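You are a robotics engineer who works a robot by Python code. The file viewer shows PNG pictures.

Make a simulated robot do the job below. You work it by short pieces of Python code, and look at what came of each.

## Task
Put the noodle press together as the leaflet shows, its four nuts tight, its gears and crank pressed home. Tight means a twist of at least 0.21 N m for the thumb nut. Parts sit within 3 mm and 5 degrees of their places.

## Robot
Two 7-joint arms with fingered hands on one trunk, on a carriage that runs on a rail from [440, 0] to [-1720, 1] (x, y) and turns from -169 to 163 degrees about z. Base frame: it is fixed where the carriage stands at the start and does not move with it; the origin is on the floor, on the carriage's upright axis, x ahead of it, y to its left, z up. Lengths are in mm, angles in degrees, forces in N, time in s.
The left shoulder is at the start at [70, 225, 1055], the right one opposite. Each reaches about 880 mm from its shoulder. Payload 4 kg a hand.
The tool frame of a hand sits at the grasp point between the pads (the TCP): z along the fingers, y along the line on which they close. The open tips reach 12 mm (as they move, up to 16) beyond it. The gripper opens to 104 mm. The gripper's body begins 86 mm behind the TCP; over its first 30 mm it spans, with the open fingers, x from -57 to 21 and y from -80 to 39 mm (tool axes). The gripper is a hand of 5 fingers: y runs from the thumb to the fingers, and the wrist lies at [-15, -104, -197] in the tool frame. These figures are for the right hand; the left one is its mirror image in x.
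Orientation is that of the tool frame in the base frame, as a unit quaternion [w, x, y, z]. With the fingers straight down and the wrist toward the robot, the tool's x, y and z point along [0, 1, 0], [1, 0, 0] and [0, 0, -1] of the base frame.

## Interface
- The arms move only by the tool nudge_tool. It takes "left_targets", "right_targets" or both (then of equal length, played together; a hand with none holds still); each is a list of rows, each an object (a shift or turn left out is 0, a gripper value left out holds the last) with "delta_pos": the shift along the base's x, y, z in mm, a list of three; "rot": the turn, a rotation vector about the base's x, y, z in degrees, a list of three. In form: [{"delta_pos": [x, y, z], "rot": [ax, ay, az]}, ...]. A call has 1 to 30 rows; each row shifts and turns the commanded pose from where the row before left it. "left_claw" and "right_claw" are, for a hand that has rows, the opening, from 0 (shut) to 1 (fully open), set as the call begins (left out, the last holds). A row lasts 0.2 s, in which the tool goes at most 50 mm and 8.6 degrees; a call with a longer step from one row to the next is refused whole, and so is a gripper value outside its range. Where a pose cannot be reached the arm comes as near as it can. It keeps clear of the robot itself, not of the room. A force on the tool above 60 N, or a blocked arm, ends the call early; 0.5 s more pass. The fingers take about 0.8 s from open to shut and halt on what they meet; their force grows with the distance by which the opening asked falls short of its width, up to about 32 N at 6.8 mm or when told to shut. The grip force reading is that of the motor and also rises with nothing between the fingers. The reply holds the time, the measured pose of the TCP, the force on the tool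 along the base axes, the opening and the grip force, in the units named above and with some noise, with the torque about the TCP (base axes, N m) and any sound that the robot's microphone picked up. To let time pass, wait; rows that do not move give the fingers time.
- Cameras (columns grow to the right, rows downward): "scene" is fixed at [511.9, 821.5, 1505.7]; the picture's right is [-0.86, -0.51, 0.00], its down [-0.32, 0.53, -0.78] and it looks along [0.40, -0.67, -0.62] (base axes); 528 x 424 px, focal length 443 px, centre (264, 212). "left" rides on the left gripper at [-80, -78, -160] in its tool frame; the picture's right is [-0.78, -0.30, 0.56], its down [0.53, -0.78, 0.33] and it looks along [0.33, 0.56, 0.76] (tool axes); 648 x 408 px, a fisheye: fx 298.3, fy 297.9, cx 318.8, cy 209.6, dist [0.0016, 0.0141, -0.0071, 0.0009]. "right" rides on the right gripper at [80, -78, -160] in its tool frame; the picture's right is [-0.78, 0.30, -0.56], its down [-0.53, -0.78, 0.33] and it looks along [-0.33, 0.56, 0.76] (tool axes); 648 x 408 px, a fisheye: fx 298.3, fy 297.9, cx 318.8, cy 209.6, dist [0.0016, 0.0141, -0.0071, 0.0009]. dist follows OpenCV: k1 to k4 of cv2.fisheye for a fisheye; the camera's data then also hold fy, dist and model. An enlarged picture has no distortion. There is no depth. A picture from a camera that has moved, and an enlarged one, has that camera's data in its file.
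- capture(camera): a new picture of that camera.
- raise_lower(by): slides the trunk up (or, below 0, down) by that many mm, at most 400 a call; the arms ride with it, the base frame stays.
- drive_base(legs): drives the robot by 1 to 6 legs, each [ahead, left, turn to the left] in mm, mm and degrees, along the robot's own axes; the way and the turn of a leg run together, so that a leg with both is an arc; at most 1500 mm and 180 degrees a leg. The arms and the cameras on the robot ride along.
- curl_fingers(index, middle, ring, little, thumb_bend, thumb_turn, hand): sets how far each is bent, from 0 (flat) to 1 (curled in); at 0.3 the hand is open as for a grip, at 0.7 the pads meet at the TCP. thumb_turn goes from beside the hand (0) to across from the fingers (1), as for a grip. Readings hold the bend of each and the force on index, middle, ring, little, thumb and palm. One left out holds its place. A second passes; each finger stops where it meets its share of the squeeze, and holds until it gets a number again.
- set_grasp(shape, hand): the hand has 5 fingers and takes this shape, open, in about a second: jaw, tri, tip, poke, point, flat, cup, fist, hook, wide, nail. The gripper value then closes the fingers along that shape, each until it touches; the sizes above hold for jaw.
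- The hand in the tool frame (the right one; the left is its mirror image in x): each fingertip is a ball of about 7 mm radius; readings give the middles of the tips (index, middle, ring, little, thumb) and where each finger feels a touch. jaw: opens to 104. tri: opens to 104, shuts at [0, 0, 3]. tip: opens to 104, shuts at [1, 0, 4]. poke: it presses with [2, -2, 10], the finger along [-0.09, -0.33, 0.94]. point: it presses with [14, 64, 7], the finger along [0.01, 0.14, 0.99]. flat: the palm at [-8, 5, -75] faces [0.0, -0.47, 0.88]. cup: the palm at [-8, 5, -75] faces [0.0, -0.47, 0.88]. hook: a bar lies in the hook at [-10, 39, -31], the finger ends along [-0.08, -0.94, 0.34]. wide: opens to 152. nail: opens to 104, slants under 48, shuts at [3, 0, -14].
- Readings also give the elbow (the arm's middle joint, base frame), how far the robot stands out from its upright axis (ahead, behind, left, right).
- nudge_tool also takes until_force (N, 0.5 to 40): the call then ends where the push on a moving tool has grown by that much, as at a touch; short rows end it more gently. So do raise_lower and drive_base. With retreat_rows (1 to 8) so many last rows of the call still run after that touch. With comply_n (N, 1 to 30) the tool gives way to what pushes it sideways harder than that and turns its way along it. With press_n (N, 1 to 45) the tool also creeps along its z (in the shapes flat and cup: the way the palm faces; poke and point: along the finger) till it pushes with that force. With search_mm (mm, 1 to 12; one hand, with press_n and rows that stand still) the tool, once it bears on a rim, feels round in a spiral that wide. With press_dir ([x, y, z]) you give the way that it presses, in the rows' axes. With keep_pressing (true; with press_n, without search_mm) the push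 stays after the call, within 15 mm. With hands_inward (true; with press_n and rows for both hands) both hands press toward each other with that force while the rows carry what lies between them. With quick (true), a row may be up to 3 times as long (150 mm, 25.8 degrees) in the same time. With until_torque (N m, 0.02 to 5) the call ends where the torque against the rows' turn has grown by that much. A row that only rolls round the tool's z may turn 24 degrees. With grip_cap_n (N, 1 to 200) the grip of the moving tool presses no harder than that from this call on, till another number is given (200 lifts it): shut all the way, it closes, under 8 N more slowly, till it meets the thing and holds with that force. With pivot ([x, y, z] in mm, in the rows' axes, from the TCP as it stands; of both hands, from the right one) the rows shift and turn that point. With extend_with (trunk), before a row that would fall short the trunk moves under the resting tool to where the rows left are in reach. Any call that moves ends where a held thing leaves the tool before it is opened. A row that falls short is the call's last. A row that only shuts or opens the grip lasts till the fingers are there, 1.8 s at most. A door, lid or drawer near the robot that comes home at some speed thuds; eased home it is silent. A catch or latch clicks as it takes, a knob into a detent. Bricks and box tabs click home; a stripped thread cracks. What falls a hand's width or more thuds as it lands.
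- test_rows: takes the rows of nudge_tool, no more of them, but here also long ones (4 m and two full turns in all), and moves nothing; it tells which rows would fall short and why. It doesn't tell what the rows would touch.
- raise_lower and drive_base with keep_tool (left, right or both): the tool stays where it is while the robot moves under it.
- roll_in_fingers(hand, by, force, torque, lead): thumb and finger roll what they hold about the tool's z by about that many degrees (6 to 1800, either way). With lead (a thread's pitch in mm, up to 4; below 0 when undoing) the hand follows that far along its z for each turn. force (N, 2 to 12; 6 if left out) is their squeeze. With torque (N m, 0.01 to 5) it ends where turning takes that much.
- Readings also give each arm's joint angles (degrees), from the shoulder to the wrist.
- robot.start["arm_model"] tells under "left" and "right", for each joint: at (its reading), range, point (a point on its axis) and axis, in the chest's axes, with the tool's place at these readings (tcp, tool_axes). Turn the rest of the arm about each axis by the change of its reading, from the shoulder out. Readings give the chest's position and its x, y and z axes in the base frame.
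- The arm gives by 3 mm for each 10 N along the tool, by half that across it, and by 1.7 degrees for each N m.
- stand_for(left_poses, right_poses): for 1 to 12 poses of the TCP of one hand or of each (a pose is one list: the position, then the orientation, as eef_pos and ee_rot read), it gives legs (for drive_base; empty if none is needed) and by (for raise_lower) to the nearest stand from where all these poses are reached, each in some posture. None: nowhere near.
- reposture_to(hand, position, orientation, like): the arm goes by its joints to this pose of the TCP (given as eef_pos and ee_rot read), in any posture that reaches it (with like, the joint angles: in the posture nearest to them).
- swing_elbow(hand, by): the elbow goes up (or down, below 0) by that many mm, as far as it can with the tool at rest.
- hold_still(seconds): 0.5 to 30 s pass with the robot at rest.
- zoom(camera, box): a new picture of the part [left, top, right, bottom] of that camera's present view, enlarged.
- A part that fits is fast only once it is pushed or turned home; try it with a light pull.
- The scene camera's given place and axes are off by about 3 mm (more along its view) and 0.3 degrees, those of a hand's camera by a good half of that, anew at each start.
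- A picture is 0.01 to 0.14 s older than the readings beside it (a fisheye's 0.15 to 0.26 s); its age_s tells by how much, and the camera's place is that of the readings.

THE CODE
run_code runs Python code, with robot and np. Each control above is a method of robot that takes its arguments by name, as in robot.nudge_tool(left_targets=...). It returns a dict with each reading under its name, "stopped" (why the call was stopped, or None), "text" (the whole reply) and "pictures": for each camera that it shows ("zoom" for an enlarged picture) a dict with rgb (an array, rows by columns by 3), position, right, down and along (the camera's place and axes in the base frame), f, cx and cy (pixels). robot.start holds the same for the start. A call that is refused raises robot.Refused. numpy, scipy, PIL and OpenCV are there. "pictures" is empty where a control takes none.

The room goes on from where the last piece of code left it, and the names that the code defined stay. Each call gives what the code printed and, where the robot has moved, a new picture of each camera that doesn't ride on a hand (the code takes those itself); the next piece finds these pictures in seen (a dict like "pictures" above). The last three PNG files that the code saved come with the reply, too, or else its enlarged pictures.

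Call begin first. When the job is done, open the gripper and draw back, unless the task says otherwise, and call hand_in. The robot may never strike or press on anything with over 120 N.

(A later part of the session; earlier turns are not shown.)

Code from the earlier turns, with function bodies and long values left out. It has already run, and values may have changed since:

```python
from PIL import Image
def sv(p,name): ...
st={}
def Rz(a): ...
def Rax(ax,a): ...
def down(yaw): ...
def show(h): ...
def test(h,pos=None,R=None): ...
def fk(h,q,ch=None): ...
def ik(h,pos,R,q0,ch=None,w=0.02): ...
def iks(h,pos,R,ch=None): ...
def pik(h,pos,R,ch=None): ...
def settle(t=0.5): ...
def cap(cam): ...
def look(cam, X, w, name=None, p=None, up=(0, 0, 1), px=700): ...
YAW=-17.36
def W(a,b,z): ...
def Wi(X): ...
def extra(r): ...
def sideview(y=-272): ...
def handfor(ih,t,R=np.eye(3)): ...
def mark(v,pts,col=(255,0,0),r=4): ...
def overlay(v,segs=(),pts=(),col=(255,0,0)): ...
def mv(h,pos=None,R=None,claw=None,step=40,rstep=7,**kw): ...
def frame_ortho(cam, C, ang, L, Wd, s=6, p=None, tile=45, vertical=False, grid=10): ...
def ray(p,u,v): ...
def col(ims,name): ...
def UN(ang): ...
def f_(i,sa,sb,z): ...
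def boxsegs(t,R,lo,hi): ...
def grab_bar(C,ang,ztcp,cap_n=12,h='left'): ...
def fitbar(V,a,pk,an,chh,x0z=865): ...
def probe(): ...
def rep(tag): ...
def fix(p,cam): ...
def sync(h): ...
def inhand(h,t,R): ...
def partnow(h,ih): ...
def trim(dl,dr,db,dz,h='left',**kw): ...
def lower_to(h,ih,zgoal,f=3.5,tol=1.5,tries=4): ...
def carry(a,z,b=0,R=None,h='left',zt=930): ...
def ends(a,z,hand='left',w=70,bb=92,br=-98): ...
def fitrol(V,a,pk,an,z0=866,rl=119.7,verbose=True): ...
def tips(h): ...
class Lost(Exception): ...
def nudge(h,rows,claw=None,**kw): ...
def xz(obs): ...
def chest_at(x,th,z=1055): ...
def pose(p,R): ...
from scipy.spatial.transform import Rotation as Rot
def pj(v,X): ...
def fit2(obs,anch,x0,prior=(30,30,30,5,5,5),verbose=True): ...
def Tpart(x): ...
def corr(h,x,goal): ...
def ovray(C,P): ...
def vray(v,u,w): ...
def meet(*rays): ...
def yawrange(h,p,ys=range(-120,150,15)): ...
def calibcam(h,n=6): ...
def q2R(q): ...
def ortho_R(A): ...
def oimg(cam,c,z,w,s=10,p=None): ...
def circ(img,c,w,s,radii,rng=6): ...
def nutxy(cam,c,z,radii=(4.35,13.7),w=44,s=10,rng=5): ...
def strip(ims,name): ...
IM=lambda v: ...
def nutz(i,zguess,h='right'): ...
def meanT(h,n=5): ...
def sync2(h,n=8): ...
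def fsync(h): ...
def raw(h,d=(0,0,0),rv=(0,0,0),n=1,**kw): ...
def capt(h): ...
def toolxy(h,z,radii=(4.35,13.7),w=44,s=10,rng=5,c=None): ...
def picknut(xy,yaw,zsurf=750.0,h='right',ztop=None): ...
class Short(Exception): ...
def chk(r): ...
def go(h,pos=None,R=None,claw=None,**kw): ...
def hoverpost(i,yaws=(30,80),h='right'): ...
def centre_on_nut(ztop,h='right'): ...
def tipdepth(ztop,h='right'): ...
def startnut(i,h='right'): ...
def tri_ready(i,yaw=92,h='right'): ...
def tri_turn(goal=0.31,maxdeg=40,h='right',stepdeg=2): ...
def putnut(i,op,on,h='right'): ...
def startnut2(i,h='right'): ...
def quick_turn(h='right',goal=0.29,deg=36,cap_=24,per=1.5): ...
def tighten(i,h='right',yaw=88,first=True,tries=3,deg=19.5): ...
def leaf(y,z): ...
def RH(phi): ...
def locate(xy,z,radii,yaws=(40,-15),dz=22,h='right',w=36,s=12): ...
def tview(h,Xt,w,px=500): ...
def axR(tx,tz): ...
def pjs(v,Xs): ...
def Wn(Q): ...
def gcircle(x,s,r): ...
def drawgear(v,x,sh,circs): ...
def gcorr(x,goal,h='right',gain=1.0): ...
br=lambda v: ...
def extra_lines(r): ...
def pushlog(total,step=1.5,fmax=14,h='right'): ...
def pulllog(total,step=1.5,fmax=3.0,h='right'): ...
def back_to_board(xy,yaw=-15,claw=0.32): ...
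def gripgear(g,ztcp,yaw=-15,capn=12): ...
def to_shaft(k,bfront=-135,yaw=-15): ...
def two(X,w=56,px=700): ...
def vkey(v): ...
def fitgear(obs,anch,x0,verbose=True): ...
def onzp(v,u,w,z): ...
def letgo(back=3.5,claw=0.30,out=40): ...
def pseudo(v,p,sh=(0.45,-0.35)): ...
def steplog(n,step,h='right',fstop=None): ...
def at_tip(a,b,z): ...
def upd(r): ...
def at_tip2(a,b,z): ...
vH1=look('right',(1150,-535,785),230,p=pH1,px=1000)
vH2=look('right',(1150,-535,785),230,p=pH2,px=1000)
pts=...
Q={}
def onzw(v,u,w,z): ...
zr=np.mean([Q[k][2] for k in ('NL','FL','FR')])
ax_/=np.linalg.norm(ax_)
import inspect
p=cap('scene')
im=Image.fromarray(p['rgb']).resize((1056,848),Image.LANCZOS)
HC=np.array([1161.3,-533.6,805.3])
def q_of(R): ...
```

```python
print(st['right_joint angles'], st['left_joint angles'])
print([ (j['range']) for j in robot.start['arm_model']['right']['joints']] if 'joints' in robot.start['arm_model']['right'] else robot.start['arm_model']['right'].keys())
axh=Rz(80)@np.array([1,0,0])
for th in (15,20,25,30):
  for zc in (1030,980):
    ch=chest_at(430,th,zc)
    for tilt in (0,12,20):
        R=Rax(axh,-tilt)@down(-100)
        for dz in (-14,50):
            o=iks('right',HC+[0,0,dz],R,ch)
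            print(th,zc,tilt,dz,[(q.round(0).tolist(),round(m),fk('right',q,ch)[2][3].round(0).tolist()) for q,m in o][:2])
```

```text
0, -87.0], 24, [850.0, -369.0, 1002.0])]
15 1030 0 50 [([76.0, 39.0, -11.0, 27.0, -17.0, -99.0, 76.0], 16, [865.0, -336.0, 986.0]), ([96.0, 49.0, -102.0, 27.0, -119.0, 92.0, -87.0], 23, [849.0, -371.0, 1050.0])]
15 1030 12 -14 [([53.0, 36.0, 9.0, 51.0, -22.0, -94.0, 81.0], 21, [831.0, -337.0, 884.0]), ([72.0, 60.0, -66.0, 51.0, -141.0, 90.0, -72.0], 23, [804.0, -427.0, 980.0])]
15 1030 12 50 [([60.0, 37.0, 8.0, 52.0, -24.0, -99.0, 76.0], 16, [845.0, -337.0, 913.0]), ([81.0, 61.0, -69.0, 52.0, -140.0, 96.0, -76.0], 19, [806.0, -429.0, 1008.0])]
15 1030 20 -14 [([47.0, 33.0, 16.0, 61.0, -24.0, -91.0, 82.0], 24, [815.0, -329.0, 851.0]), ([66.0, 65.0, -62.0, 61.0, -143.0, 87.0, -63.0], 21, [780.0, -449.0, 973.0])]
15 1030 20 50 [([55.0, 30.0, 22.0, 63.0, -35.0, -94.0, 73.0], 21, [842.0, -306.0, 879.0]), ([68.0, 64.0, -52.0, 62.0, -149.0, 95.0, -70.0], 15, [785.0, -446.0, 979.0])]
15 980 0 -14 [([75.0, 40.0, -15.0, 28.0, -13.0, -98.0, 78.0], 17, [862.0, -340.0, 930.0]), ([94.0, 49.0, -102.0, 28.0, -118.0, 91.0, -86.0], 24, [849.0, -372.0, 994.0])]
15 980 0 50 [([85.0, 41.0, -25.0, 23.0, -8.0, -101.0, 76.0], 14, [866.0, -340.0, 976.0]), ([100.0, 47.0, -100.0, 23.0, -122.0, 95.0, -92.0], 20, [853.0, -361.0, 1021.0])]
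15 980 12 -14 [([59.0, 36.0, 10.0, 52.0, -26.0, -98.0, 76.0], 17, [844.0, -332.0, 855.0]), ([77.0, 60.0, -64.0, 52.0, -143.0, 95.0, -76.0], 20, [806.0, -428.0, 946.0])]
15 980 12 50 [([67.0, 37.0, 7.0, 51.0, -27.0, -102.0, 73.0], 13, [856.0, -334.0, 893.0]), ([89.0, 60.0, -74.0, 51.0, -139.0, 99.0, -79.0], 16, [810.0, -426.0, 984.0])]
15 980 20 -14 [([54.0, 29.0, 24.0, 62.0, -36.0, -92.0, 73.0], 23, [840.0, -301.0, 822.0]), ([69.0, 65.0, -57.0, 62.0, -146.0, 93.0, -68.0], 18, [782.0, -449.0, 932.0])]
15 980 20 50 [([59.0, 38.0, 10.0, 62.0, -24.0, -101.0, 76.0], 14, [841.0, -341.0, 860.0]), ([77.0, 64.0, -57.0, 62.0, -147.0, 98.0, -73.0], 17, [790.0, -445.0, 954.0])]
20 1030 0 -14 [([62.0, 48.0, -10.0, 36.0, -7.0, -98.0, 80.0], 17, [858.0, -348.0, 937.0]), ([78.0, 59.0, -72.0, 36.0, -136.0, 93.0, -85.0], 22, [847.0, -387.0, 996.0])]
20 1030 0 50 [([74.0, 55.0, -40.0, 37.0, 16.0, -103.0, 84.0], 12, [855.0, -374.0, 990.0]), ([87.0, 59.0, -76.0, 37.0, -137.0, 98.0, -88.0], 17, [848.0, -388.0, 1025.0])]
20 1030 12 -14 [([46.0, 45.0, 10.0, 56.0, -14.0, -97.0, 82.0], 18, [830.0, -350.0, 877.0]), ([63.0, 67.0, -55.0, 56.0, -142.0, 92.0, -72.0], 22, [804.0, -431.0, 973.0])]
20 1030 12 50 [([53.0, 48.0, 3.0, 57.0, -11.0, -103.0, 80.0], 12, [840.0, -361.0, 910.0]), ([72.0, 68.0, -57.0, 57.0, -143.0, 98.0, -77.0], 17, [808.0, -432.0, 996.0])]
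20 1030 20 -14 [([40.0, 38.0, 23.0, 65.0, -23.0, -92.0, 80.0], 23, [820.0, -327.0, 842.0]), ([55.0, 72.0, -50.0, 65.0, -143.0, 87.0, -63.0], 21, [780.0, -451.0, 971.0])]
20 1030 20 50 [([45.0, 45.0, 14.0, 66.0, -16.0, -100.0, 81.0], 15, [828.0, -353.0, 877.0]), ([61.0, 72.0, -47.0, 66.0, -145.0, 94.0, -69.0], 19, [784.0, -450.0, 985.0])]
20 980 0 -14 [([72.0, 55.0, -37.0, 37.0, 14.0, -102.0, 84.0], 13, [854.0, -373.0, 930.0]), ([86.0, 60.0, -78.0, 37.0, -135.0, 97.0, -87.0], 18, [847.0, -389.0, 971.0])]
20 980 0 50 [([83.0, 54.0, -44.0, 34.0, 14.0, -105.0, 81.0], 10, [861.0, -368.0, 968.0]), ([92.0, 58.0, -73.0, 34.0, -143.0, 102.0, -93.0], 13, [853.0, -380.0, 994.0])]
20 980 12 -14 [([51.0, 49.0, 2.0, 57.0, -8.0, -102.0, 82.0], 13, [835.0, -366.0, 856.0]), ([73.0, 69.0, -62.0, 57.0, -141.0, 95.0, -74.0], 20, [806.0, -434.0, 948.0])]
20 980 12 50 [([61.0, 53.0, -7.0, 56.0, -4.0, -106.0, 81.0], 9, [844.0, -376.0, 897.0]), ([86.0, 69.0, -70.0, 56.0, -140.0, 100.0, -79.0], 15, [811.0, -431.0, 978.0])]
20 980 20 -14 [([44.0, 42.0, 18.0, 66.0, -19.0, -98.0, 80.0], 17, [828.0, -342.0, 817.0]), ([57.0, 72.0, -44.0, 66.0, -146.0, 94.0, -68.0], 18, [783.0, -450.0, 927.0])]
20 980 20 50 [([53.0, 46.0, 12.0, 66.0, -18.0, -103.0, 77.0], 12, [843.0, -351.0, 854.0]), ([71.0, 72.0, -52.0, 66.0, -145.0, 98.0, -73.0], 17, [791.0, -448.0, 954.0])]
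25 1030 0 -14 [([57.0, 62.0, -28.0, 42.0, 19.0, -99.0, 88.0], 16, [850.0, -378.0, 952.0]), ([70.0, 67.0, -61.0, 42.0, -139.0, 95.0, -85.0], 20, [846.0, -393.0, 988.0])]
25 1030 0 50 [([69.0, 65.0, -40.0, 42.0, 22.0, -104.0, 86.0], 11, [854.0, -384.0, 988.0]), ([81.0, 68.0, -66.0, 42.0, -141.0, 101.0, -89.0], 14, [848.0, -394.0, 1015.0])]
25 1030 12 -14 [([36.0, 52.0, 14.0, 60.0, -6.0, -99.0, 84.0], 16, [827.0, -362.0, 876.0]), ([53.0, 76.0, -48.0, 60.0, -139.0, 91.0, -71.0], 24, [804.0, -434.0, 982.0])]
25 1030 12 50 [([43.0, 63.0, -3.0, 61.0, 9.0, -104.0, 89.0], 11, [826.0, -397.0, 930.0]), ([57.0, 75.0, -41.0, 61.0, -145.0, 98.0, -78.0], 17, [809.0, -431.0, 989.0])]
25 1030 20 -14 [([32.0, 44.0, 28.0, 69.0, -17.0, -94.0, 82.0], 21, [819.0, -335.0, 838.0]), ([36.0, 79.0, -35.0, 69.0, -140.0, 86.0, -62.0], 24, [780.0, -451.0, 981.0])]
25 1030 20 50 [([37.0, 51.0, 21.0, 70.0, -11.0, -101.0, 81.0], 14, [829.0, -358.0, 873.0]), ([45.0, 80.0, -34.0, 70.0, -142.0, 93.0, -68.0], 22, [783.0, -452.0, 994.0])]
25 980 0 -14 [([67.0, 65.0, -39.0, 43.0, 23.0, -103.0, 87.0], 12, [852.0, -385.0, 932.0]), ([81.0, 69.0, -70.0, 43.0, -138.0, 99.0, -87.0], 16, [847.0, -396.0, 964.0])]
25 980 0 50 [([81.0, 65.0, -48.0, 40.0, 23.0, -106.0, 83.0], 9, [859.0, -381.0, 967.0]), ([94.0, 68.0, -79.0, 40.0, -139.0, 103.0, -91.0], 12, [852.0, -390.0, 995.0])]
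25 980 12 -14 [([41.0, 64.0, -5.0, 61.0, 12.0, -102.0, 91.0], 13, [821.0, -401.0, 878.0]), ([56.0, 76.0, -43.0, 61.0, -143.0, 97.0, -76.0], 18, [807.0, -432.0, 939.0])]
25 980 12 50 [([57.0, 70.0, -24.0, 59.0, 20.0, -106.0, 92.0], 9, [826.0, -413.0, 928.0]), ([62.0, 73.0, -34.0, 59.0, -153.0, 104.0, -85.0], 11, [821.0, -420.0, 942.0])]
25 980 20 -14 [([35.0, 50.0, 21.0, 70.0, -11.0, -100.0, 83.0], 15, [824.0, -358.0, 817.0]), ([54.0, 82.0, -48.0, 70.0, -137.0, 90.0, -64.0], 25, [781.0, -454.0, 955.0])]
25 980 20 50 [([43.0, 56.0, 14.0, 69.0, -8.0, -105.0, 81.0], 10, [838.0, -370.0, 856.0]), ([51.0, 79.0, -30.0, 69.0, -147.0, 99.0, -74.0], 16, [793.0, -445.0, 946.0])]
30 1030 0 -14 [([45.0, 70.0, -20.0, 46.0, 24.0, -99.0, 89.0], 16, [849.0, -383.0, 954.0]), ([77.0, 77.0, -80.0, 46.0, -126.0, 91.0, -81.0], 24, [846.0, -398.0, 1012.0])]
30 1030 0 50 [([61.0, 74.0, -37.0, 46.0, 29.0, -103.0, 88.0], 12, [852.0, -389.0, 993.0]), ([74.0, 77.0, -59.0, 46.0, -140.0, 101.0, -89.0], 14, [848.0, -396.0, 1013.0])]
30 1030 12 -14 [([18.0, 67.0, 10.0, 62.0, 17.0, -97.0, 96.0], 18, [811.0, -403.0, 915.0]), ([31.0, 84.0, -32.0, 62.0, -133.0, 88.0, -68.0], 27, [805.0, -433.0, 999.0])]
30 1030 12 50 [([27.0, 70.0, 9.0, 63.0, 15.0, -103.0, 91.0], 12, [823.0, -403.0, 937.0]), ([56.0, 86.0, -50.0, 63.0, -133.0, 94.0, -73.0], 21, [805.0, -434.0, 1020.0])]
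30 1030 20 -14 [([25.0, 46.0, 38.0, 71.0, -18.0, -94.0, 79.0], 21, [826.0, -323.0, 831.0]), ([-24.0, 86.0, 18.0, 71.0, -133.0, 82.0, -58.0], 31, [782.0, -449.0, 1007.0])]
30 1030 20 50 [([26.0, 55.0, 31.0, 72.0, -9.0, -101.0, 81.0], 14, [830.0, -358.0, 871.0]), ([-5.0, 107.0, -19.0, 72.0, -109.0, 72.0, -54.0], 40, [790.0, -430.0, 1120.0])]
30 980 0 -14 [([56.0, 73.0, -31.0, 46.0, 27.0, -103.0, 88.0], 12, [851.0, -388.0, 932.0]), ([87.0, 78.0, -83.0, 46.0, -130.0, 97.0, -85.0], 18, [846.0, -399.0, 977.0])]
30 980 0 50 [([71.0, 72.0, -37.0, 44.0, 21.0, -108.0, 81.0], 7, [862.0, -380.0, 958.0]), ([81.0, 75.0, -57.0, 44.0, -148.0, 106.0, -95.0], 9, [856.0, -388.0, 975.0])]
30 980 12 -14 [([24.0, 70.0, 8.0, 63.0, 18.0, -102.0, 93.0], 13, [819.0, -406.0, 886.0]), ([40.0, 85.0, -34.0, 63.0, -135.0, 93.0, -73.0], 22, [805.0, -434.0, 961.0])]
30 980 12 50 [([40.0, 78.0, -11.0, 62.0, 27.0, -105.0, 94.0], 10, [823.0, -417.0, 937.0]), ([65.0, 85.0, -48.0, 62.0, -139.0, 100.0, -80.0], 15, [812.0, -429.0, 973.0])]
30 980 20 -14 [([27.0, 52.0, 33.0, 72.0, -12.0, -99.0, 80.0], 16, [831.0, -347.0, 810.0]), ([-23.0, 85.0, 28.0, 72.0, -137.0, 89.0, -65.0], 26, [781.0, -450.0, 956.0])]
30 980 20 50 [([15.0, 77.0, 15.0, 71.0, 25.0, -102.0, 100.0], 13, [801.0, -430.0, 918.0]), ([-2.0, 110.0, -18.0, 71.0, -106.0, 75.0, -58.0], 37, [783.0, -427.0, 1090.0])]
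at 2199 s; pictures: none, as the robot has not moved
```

```python
print(st['right_joint angles'], st['right_elbow'], st['left_joint angles'])
am=robot.start['arm_model']['right']
print(am.keys() if isinstance(am,dict) else type(am))
try: print([j['range'] for j in am['joints']])
except Exception as e: print(am)
q=np.array(st['right_joint angles'])
ch=chest_at(430,15,1030)
for yaw,tilt,pos in [(-25,0,(1010,-470,900)),(-60,6,(1060,-490,900)),(-100,10,(1100,-520,880)),(-100,10,(1161,-533,850)),(-100,10,(1161,-533,791)),(-100,10,(1161,-533,860)),(-100,10,(1050,-480,900)),(-60,10,(980,-350,950)),(-17,10,(930,-76,950))]:
    R=Rz(yaw+100)@Rax(axh,-tilt)@down(-100)
    q,e,m=ik('right',np.array(pos,float),R,q,ch); print(yaw,pos,q.round(0),round(e,1),round(m),fk('right',q,ch)[2][3].round(0))
```

```text
[59.0, 71.4, -47.7, 98.4, 55.5, -77.9, 47.1] [612.1, -542.9, 972.0] [100.1, 57.1, -81.0, 98.3, 96.8, -69.4, 2.4]
dict_keys(['at', 'range', 'point', 'axis', 'slides', 'tcp', 'tool_axes'])
{'at': [87.79, 46.5, -52.47, 101.7, -114.33, 101.2, -135.97], 'range': [[-66.0, 170.0], [-23.0, 147.0], [-147.0, 147.0], [2.0, 144.0], [-164.0, 164.0], [-115.0, 115.0], [-172.0, 172.0]], 'point': [[70.0, -155.0, 0.0], [70.0, -225.0, 0.0], [140.2, -299.0, -2.7], [315.8, -460.7, 2.7], [377.4, -402.9, 63.9], [474.6, -254.6, 190.1], [507.7, -254.6, 146.1]], 'axis': [[0.0, -1.0, 0.0], [-0.0386, 0.0, -0.9993], [0.6879, -0.7253, -0.0266], [-0.4109, -0.4194, 0.8095], [0.4464, 0.6816, 0.5798], [-0.555, 0.7191, -0.4181], [0.6018, 0.0001, -0.7986]], 'slides': [False, False, False, False, False, False, False], 'tcp': [579.0, -239.5, -7.2], 'tool_axes': [[0.0, 1.0, 0.0002], [1.0, 0.0, 0.0], [0.0, 0.0002, -1.0]]}
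-25 (1010, -470, 900) [ 36. 108. -37. 105.  75. -61.  53.] 0.0 39 [ 601. -526. 1114.]
-60 (1060, -490, 900) [ 39.  84. -23.  94.  50. -93.  78.] 0.0 22 [ 684. -514. 1007.]
-100 (1100, -520, 880) [  89.   72.  -81.   72.   49. -104.  111.] 0.0 11 [ 758. -473. 1030.]
-100 (1161, -533, 850) [ 90.  60. -87.  49.  50. -93. 106.] 0.0 22 [ 810. -426. 1030.]
-100 (1161, -533, 791) [ 80.  59. -81.  48.  48. -88. 109.] 0.0 27 [ 811. -423. 1000.]
-100 (1161, -533, 860) [ 91.  60. -87.  49.  50. -93. 105.] 0.0 22 [ 811. -425. 1034.]
-100 (1050, -480, 900) [ 104.   78.  -97.   89.   56. -110.  121.] 0.0 5 [ 727. -493. 1051.]
-60 (980, -350, 950) [ 101.   86.  -80.  121.   62. -109.  103.] 0.0 6 [ 685. -514. 1042.]
-17 (930, -76, 950) [ 120.   56. -100.  133.   75.  -93.  110.] 0.0 11 [ 801. -413. 1132.]
at 2199 s; pictures: none, as the robot has not moved
```

```python
go('right',(975,-525,940),down(-35),claw=0.8)
r=upd(robot.drive_base(legs=[[0,0,15]])); print(r['stopped'],st['robot x, y, heading'])
settle(0.5); sync('right'); sync('left'); show('right'); show('left')
RH=Rax(axh,-10)@down(-100)
test('right',(1140,-530,885),RH)
```

```text
None [428.2, -1.3, 15.6]
right t 2202.8 pos [1092.7 -364.2  938.9] y [ 0.94 -0.34 -0.  ] z [-0.  0. -1.] F [0.2, 0.0, -0.1] T [-0.02, -0.02, 0.01] gap 85.1 grip 0.0 ff [0.0, 0.0, 0.0, 0.0, 0.0, 0.0] stop None
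left t 2202.8 pos [925.9 370.  960. ] y [ 0.91 -0.43  0.  ] z [ 0. -0. -1.] F [-0.4, 0.5, -0.2] T [-0.02, 0.02, 0.05] gap 16.9 grip 0.0 ff [0.0, 0.0, 0.1, 0.0, 0.0, 0.1] stop None
every row is in reach
right fingertips at the last pose, as now bent (base frame): [[1138.0, -580.0, 883.0], [1121.0, -577.0, 880.0], [1105.0, -518.0, 936.0], [1094.0, -515.0, 940.0], [1147.0, -481.0, 883.0]]
at 2203 s; pictures: scene
```

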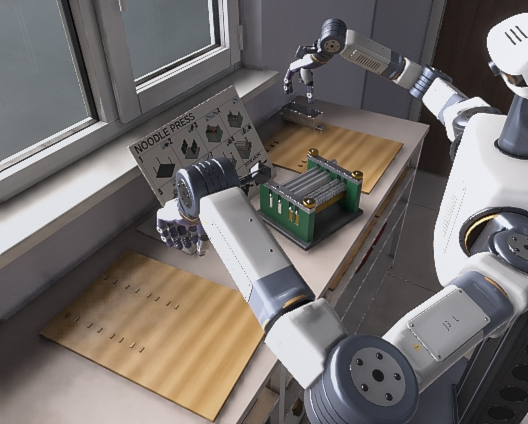

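```python
RH=Rax(axh,-14)@down(-100)
go('right',(1095,-490,910),Rz(45)@Rax(axh,-7)@down(-100))
go('right',(1145,-531,865),RH)
show('right'); print(st['right_joint angles'],st['right_elbow'], st['right_fingertips'])
p=capt('right'); sv(p,'a.png')
v=look('right',(1160,-533,790),240,'b.png',p=p,px=900)
v2=look('scene',(1160,-533,860),380,'c.png',px=900)
```

```text
right t 2206.6 pos [1144.  -530.3  865.9] y [-0.17 -0.99  0.  ] z [ 0.24 -0.04 -0.97] F [0.3, 0.4, -0.5] T [-0.02, -0.02, 0.01] gap 85.1 grip 0.1 ff [0.1, 0.1, 0.1, 0.1, 0.1, 0.1] stop None
[68.9, 62.3, -47.3, 61.1, 29.0, -101.8, 102.0] [791.4, -437.9, 973.2] [[7.9, 49.3, 4.2], [-9.3, 48.6, 4.0], [-24.9, -7.0, -56.2], [-35.8, -8.3, -62.4], [-0.4, -49.7, 3.0]]
at 2207 s; pictures: scene, a.png, b.png, c.png
```

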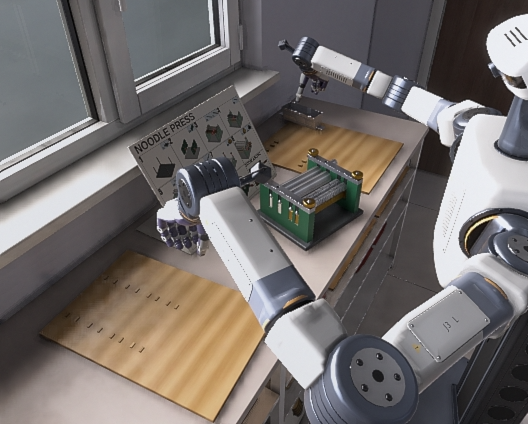

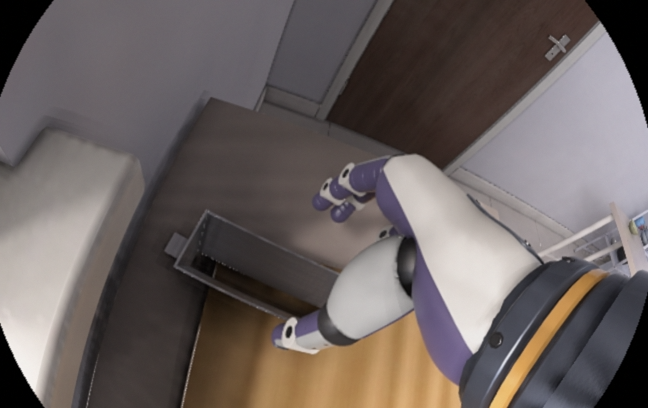

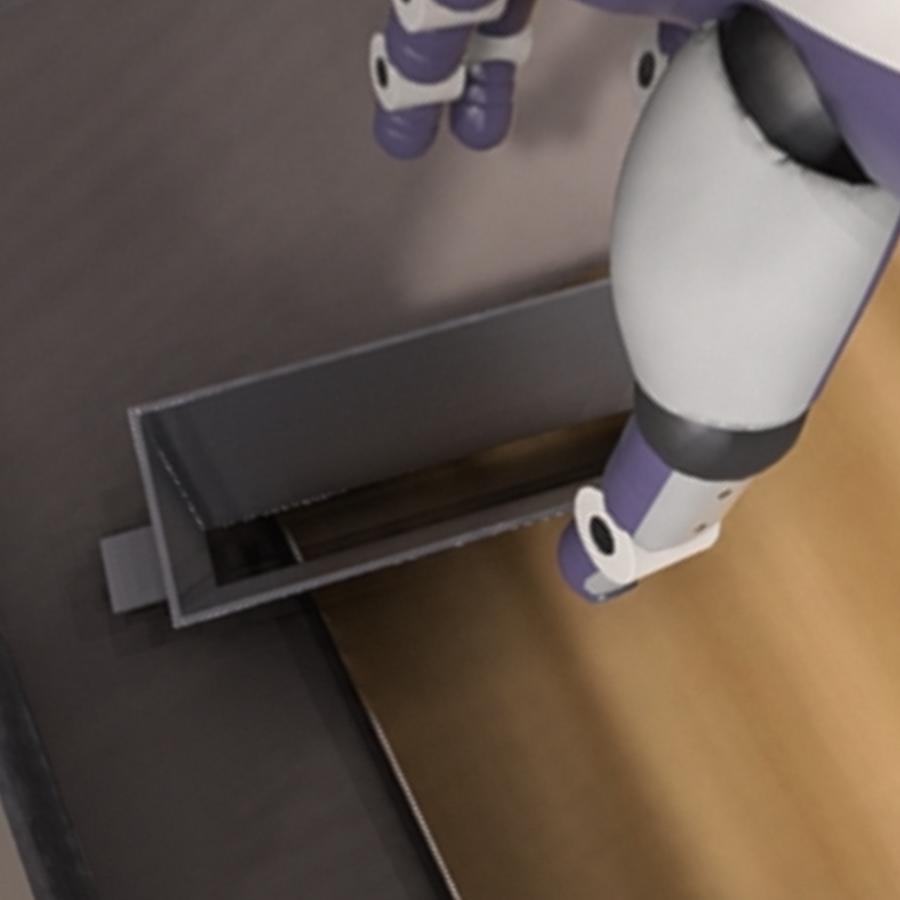

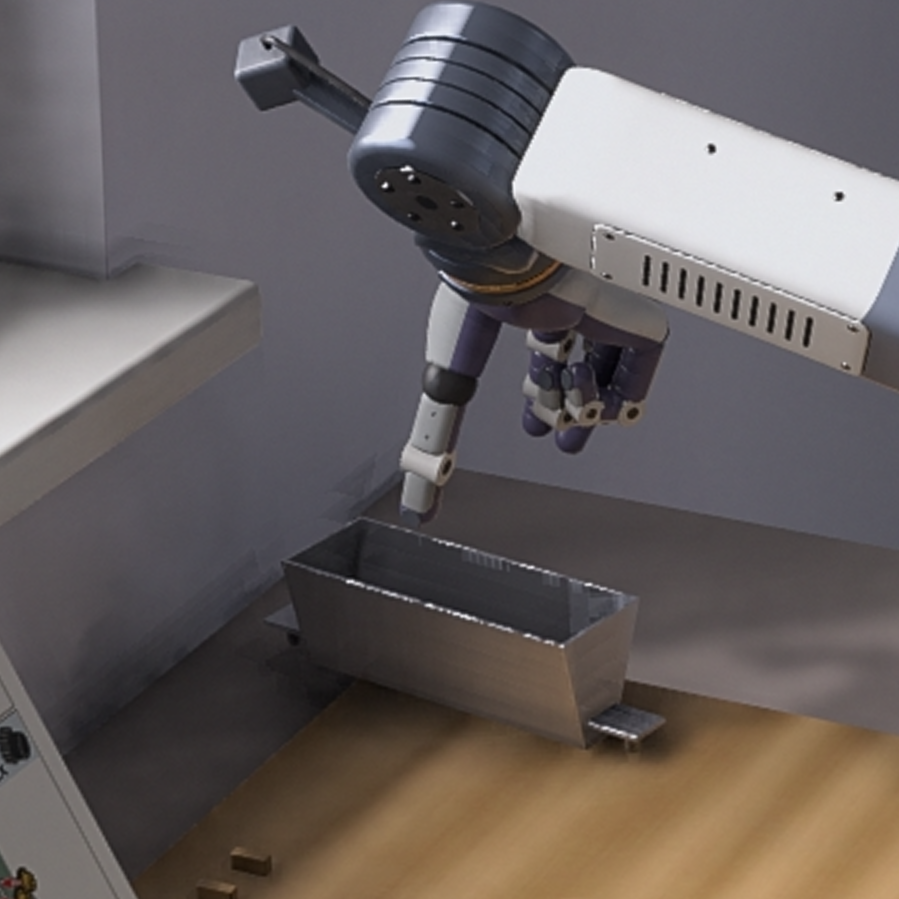

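```python
print('FR',meet(vray(v,130,410),vray(v2,362,518)),onzw(v,130,410,805.3).round(1))
print('FL',meet(vray(v,177,627),vray(v2,284,561)),onzw(v,177,627,805.3).round(1))
print('NL',onzw(v2,563,646,805.3).round(1),'NR',onzw(v2,637,597,805.3).round(1),'FL',onzw(v2,284,561,805.3).round(1),'FR',onzw(v2,362,518,805.3).round(1))
print('edge',onzw(v,610,281,805.3).round(1),onzw(v,575,512,805.3).round(1))
go('right',(1161,-533.6,822),RH)
show('right'); print(st['right_joint angles'],st['right_elbow'])
p=capt('right'); sv(p,'a.png')
v=look('right',(1160,-533,800),220,'b.png',p=p,px=900)
v2=look('scene',(1170,-520,880),380,'c.png',px=900)
```

```text
FR (array([1229.1, -581. ,  794.9]), [2.6, 2.6]) [1229.8 -574.4  805.3]
FL (array([1238. , -521.6,  797.4]), [3.4, 3.4]) [1239.6 -518.1  805.3]
NL [1085.  -484.   805.3] NR [1075.9 -540.1  805.3] FL [1226.7 -507.8  805.3] FR [1216.7 -562.3  805.3]
edge [1103.1 -551.3  805.3] [1142.1 -500.3  805.3]
right t 2207.8 pos [1161.9 -533.5  822.1] y [-0.17 -0.98 -0.  ] z [ 0.24 -0.04 -0.97] F [-0.1, -0.5, 0.6] T [-0.04, 0.03, -0.01] gap 85.1 grip 0.1 ff [0.0, 0.0, 0.0, 0.0, 0.1, 0.0] stop None
[66.2, 58.9, -47.4, 54.7, 27.8, -95.9, 103.3] [802.9, -426.8, 958.6]
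at 2208 s; pictures: scene, a.png, b.png, c.png
```

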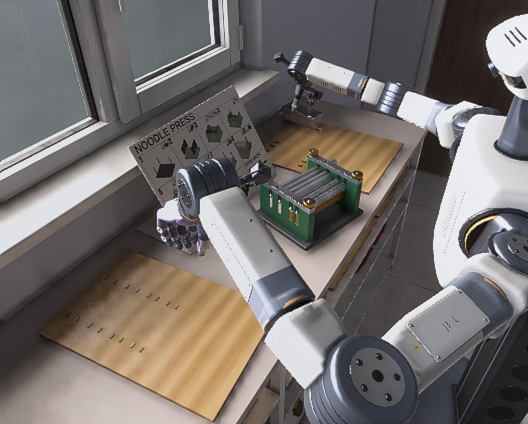

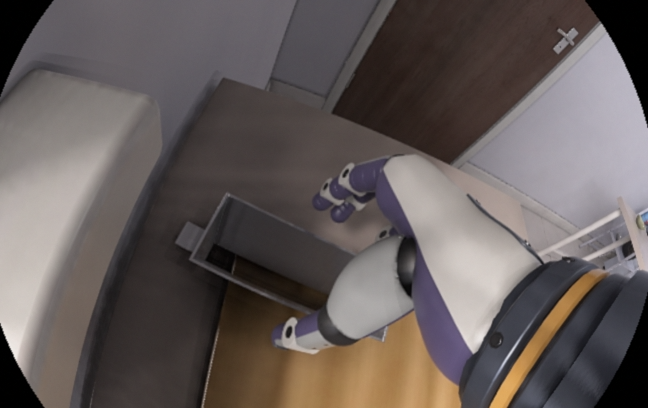

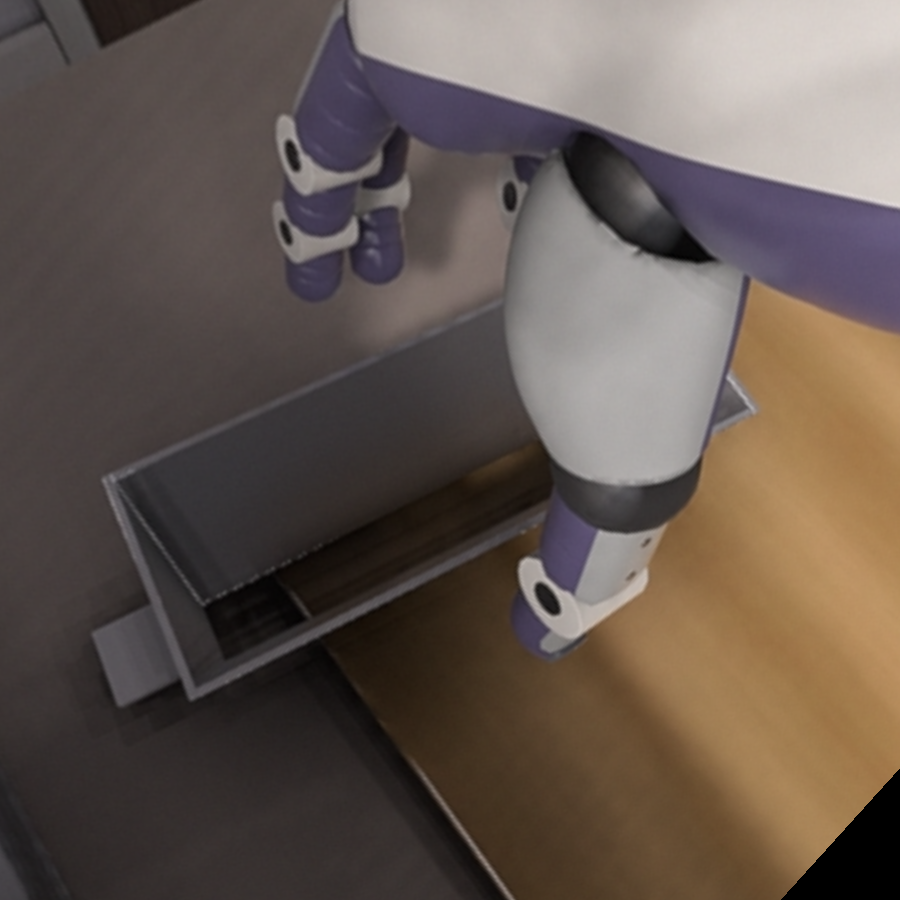

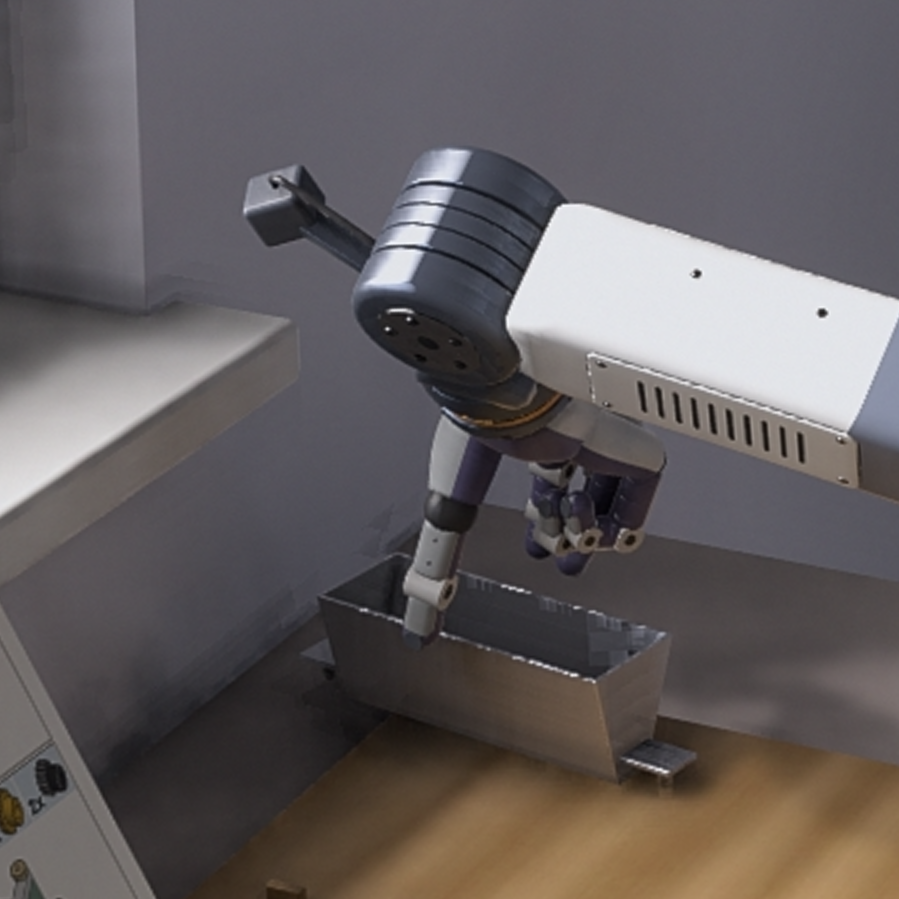

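```python
for n,(a,b) in dict(FR=(102,478),FL=(192,700),NL=(757,410)).items(): print(n,onzw(v,a,b,805.3).round(1))
c=(onzw(v,102,478,805.3)+onzw(v,757,410,805.3))/2; print('centre',c.round(1))
r=mv('right',(c[0],c[1],797),RH,step=6,until_force=4,claw=0.72); show('right')
if not r['stopped']:
    r=raw('right',n=10,right_claw=0.0,grip_cap_n=6); show('right')
    r=raw('right',n=5,right_claw=0.0,grip_cap_n=12); show('right'); print(st['right_fingertips'],st.get('right_touch'))
p=capt('right'); sv(p,'a.png')
v=look('right',(1160,-533,800),220,'b.png',p=p,px=900)
v2=look('scene',(1160,-530,810),260,'c.png',px=900)
```

```text
FR [1230.5 -574.9  805.3]
FL [1239.7 -518.3  805.3]
NL [1095.9 -494.   805.3]
centre [1163.2 -534.4  805.3]
right t 2209.2 pos [1164.6 -534.4  797.4] y [-0.17 -0.98 -0.  ] z [ 0.24 -0.04 -0.97] F [0.0, 0.1, 0.3] T [-0.02, 0.01, -0.01] gap 77.2 grip 0.2 ff [0.0, 0.0, 0.0, 0.0, 0.0, 0.0] stop None
right t 2212.3 pos [1164.5 -534.4  797.3] y [-0.17 -0.98  0.  ] z [ 0.23 -0.04 -0.97] F [-0.8, 0.6, 0.0] T [0.0, 0.01, 0.03] gap 44.7 grip 5.8 ff [3.2, 3.5, 0.0, 0.0, 6.1, 0.1] stop None
right t 2213.4 pos [1164.5 -534.4  797.3] y [-0.17 -0.98  0.  ] z [ 0.23 -0.04 -0.97] F [-0.8, -0.3, -0.8] T [-0.02, 0.0, 0.03] gap 43.6 grip 11.8 ff [6.5, 6.7, 0.1, 0.1, 12.3, 0.0] stop None
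[[8.5, 26.9, 3.5], [-9.4, 24.6, 3.6], [-25.2, -4.0, -65.4], [-36.7, -5.5, -69.7], [-0.1, -34.3, 3.8]] [[8.6, 22.4, 2.9], [-8.8, 21.0, 3.3], None, None, [0.8, -31.3, -4.0]]
at 2213 s; pictures: scene, a.png, b.png, c.png
```

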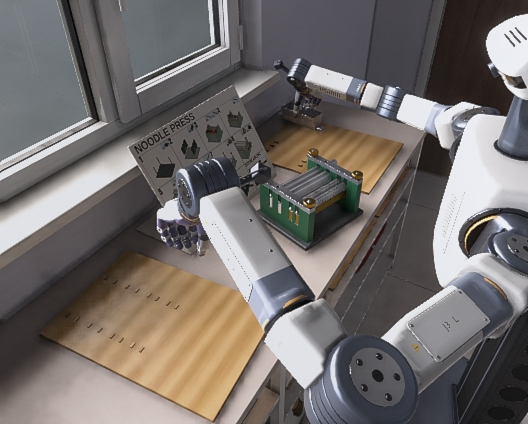

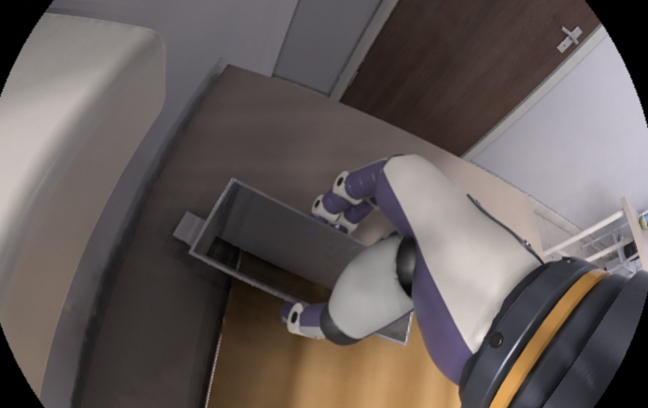

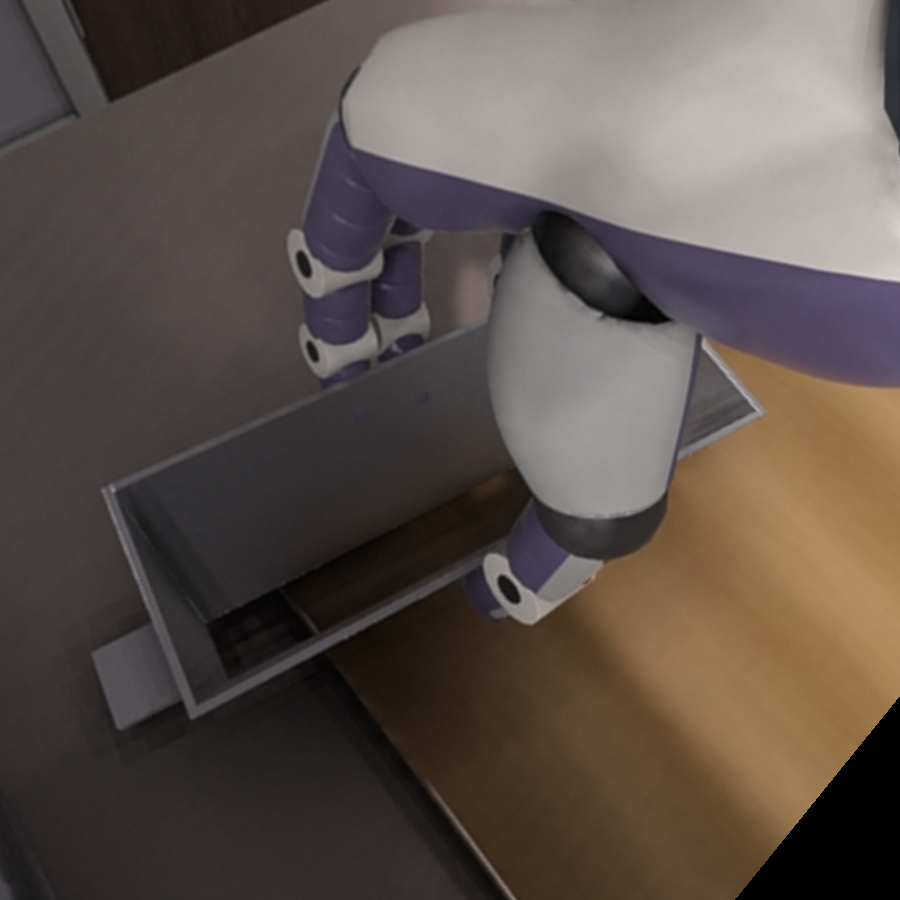

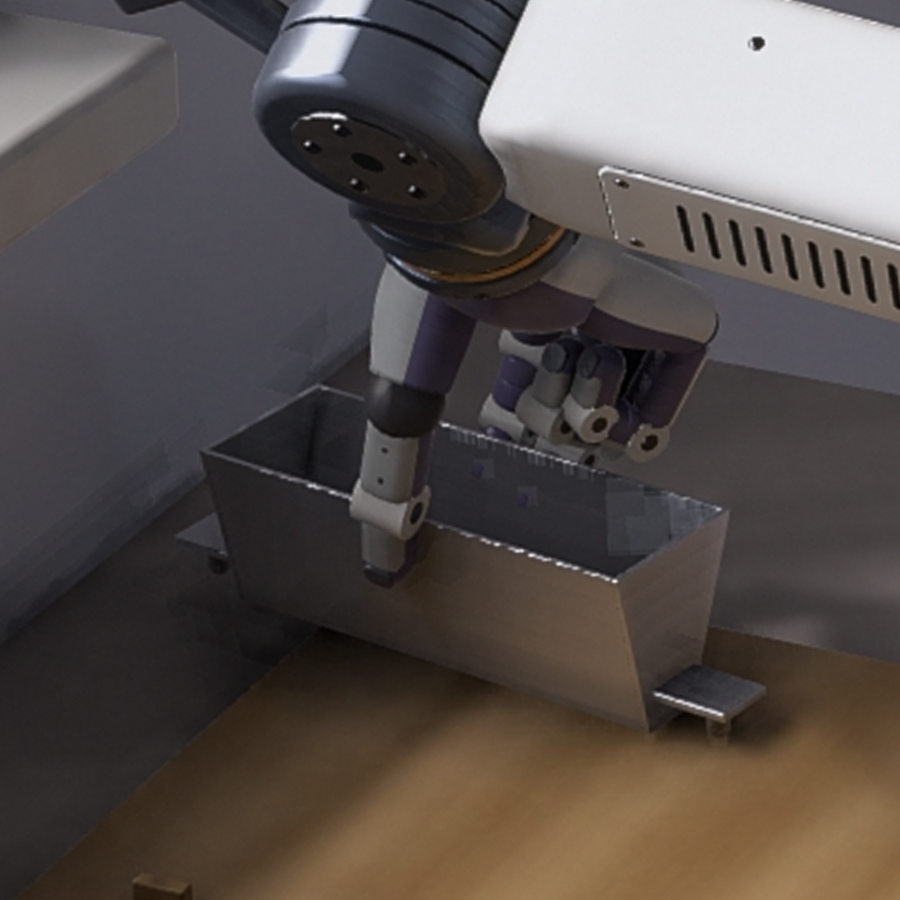

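```python
pre=capt('right')
r=raw('right',(0,0,8),n=4); r=raw('right',(0,0,17),n=4); settle(0.8); show('right'); print(st['right_mean force'],st['right_fingertips'],st.get('right_touch'))
p=capt('right')
strip([Image.fromarray(pre['rgb']).crop((150,140,450,370)).resize((750,575),Image.LANCZOS),Image.fromarray(p['rgb']).crop((150,140,450,370)).resize((750,575),Image.LANCZOS)],'a.png')
v2=look('scene',(1160,-530,825),260,'c.png',px=900)
```

```text
right t 2216.5 pos [1162.4 -534.4  821.2] y [-0.17 -0.98  0.  ] z [ 0.23 -0.04 -0.97] F [0.7, 0.3, -1.3] T [-0.01, -0.03, 0.0] gap 43.6 grip 12.1 ff [6.5, 6.7, 0.1, 0.1, 12.3, 0.0] stop None
[0.32, -0.07, -1.15] [[8.5, 26.9, 3.5], [-9.4, 24.6, 3.6], [-25.2, -4.0, -65.4], [-36.7, -5.5, -69.7], [-0.1, -34.3, 3.8]] [[8.8, 22.1, 3.1], [-9.3, 20.9, 3.3], None, None, [0.0, -31.0, -4.2]]
at 2216 s; pictures: scene, a.png, c.png
```

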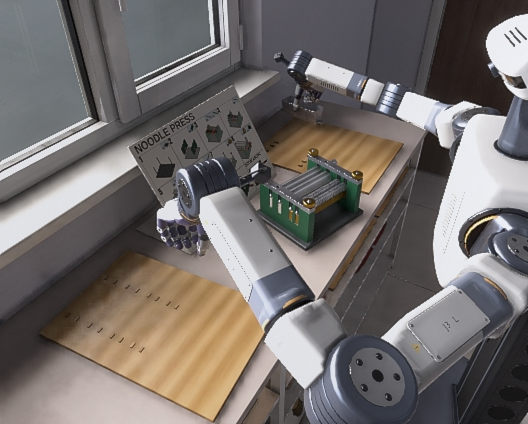

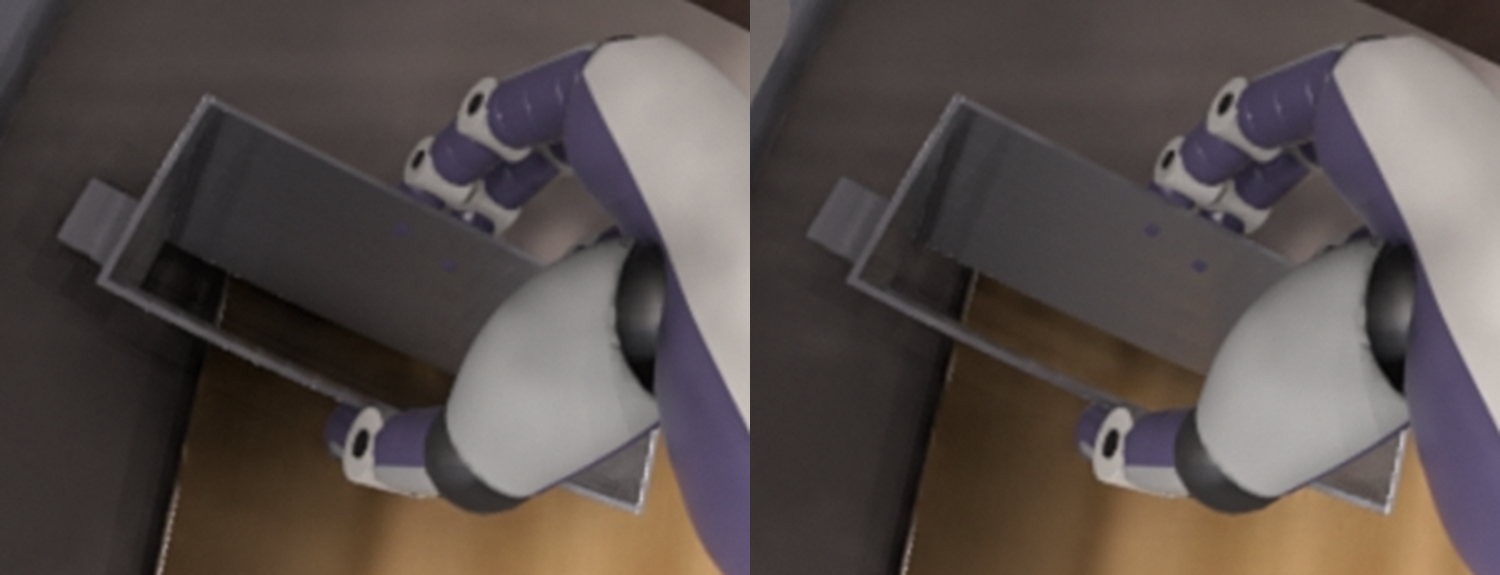

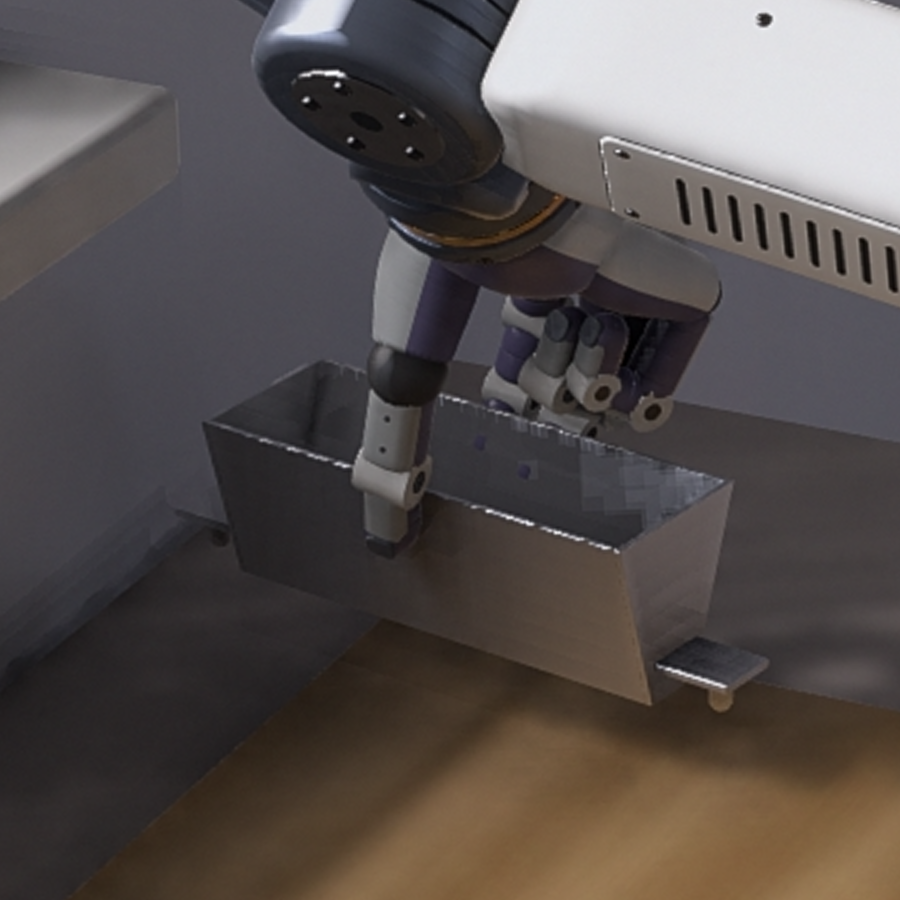

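```python
RHP=Rz(YAW+100)@RH
for x in (430,390,350):
    print('carriage',x); pik('right',W(30.5,0,899),RHP,chest_at(x,0,1030))
go('right',(1110,-520,862),RH,step=15)
go('right',(1075,-440,900),Rz(55)@RH,step=15,rstep=4)
go('right',(1060,-400,945),Rz(85)@RH,step=15,rstep=4)
show('right'); print(st['right_joint angles'],st['right_elbow'],st.get('right_touch'))
```

```text
carriage 430
    [ 89.  38. -78. 125.  57. -96. 104.] margin 19 elbow [ 780. -419. 1031.]
    [  89.   38.  -78.  125. -123.   96.  -76.] margin 19 elbow [ 780. -418. 1029.]
    [  75.   34.  -62.  125.   49. -106.   96.] margin 9 elbow [ 785. -399.  962.]
    [ 111.   38. -102.  125. -115.   80.  -67.] margin 19 elbow [ 763. -419. 1127.]
carriage 390
    [ 80.  34. -68. 118.  51. -99.  94.] margin 16 elbow [ 748. -402.  987.]
    [  87.   36.  -76.  118. -125.   94.  -82.] margin 21 elbow [ 745. -410. 1018.]
    [  66.   28.  -52.  118.   41. -109.   84.] margin 6 elbow [ 747. -369.  918.]
    [ 109.   37. -101.  118. -116.   78.  -73.] margin 26 elbow [ 730. -413. 1117.]
carriage 350
    [ 77.  32. -64. 110.  48. -97.  87.] margin 18 elbow [ 714. -388.  973.]
    [  81.   33.  -69.  110. -130.   94.  -91.] margin 21 elbow [ 713. -394.  989.]
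    [  43.  -17.   -8.  110.  162.  115. -156.] margin 0 elbow [ 655. -121.  807.]
    [  64.   23.  -47.  110.   35. -107.   75.] margin 8 elbow [ 711. -346.  901.]
    [ 107.   35. -100.  110. -116.   75.  -78.] margin 34 elbow [ 699. -404. 1110.]
right t 2223.3 pos [1059.7 -399.4  944.2] y [ 0.96 -0.26 -0.  ] z [ 0.06  0.24 -0.97] F [0.0, 0.2, -0.8] T [0.03, 0.0, -0.01] gap 43.2 grip 11.7 ff [6.4, 7.0, 0.0, 0.0, 12.2, 0.0] stop None
[53.2, 93.4, -37.1, 97.8, 82.0, -68.4, 41.8] [647.7, -526.4, 1043.2] [[9.2, 21.3, 2.2], [-7.7, 20.6, 3.1], None, None, [0.2, -31.3, -4.1]]
at 2223 s; pictures: scene
```

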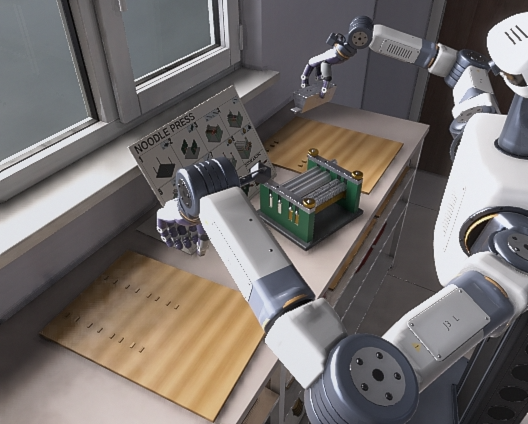

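```python
r=upd(robot.drive_base(legs=[[0,0,-15.6],[-60,0,0]])); print(r['stopped'],st['robot x, y, heading'])
settle(0.7); sync('right'); sync('left'); show('right'); show('left')
test('right',W(30.5,0,950),RHP)
```

```text
None [372.1, -3.0, -0.5]
right t 2226.5 pos [ 866.5 -556.6  945.3] y [ 0.86 -0.51 -0.  ] z [ 0.12  0.21 -0.97] F [0.0, 0.1, -0.4] T [-0.01, 0.01, 0.0] gap 43.2 grip 12.2 ff [6.2, 6.5, 0.1, 0.0, 11.9, 0.1] stop None
left t 2226.5 pos [945.4 222.2 961.3] y [ 0.75 -0.66  0.  ] z [ 0.  0. -1.] F [0.6, 0.0, 0.1] T [0.0, 0.03, -0.01] gap 16.9 grip 0.0 ff [0.0, 0.0, 0.1, 0.0, 0.0, 0.1] stop None
every row is in reach
right fingertips at the last pose, as now bent (base frame): [[958.0, -75.0, 948.0], [952.0, -90.0, 944.0], [914.0, -112.0, 1007.0], [909.0, -124.0, 1009.0], [898.0, -64.0, 947.0]]
at 2226 s; pictures: scene
```

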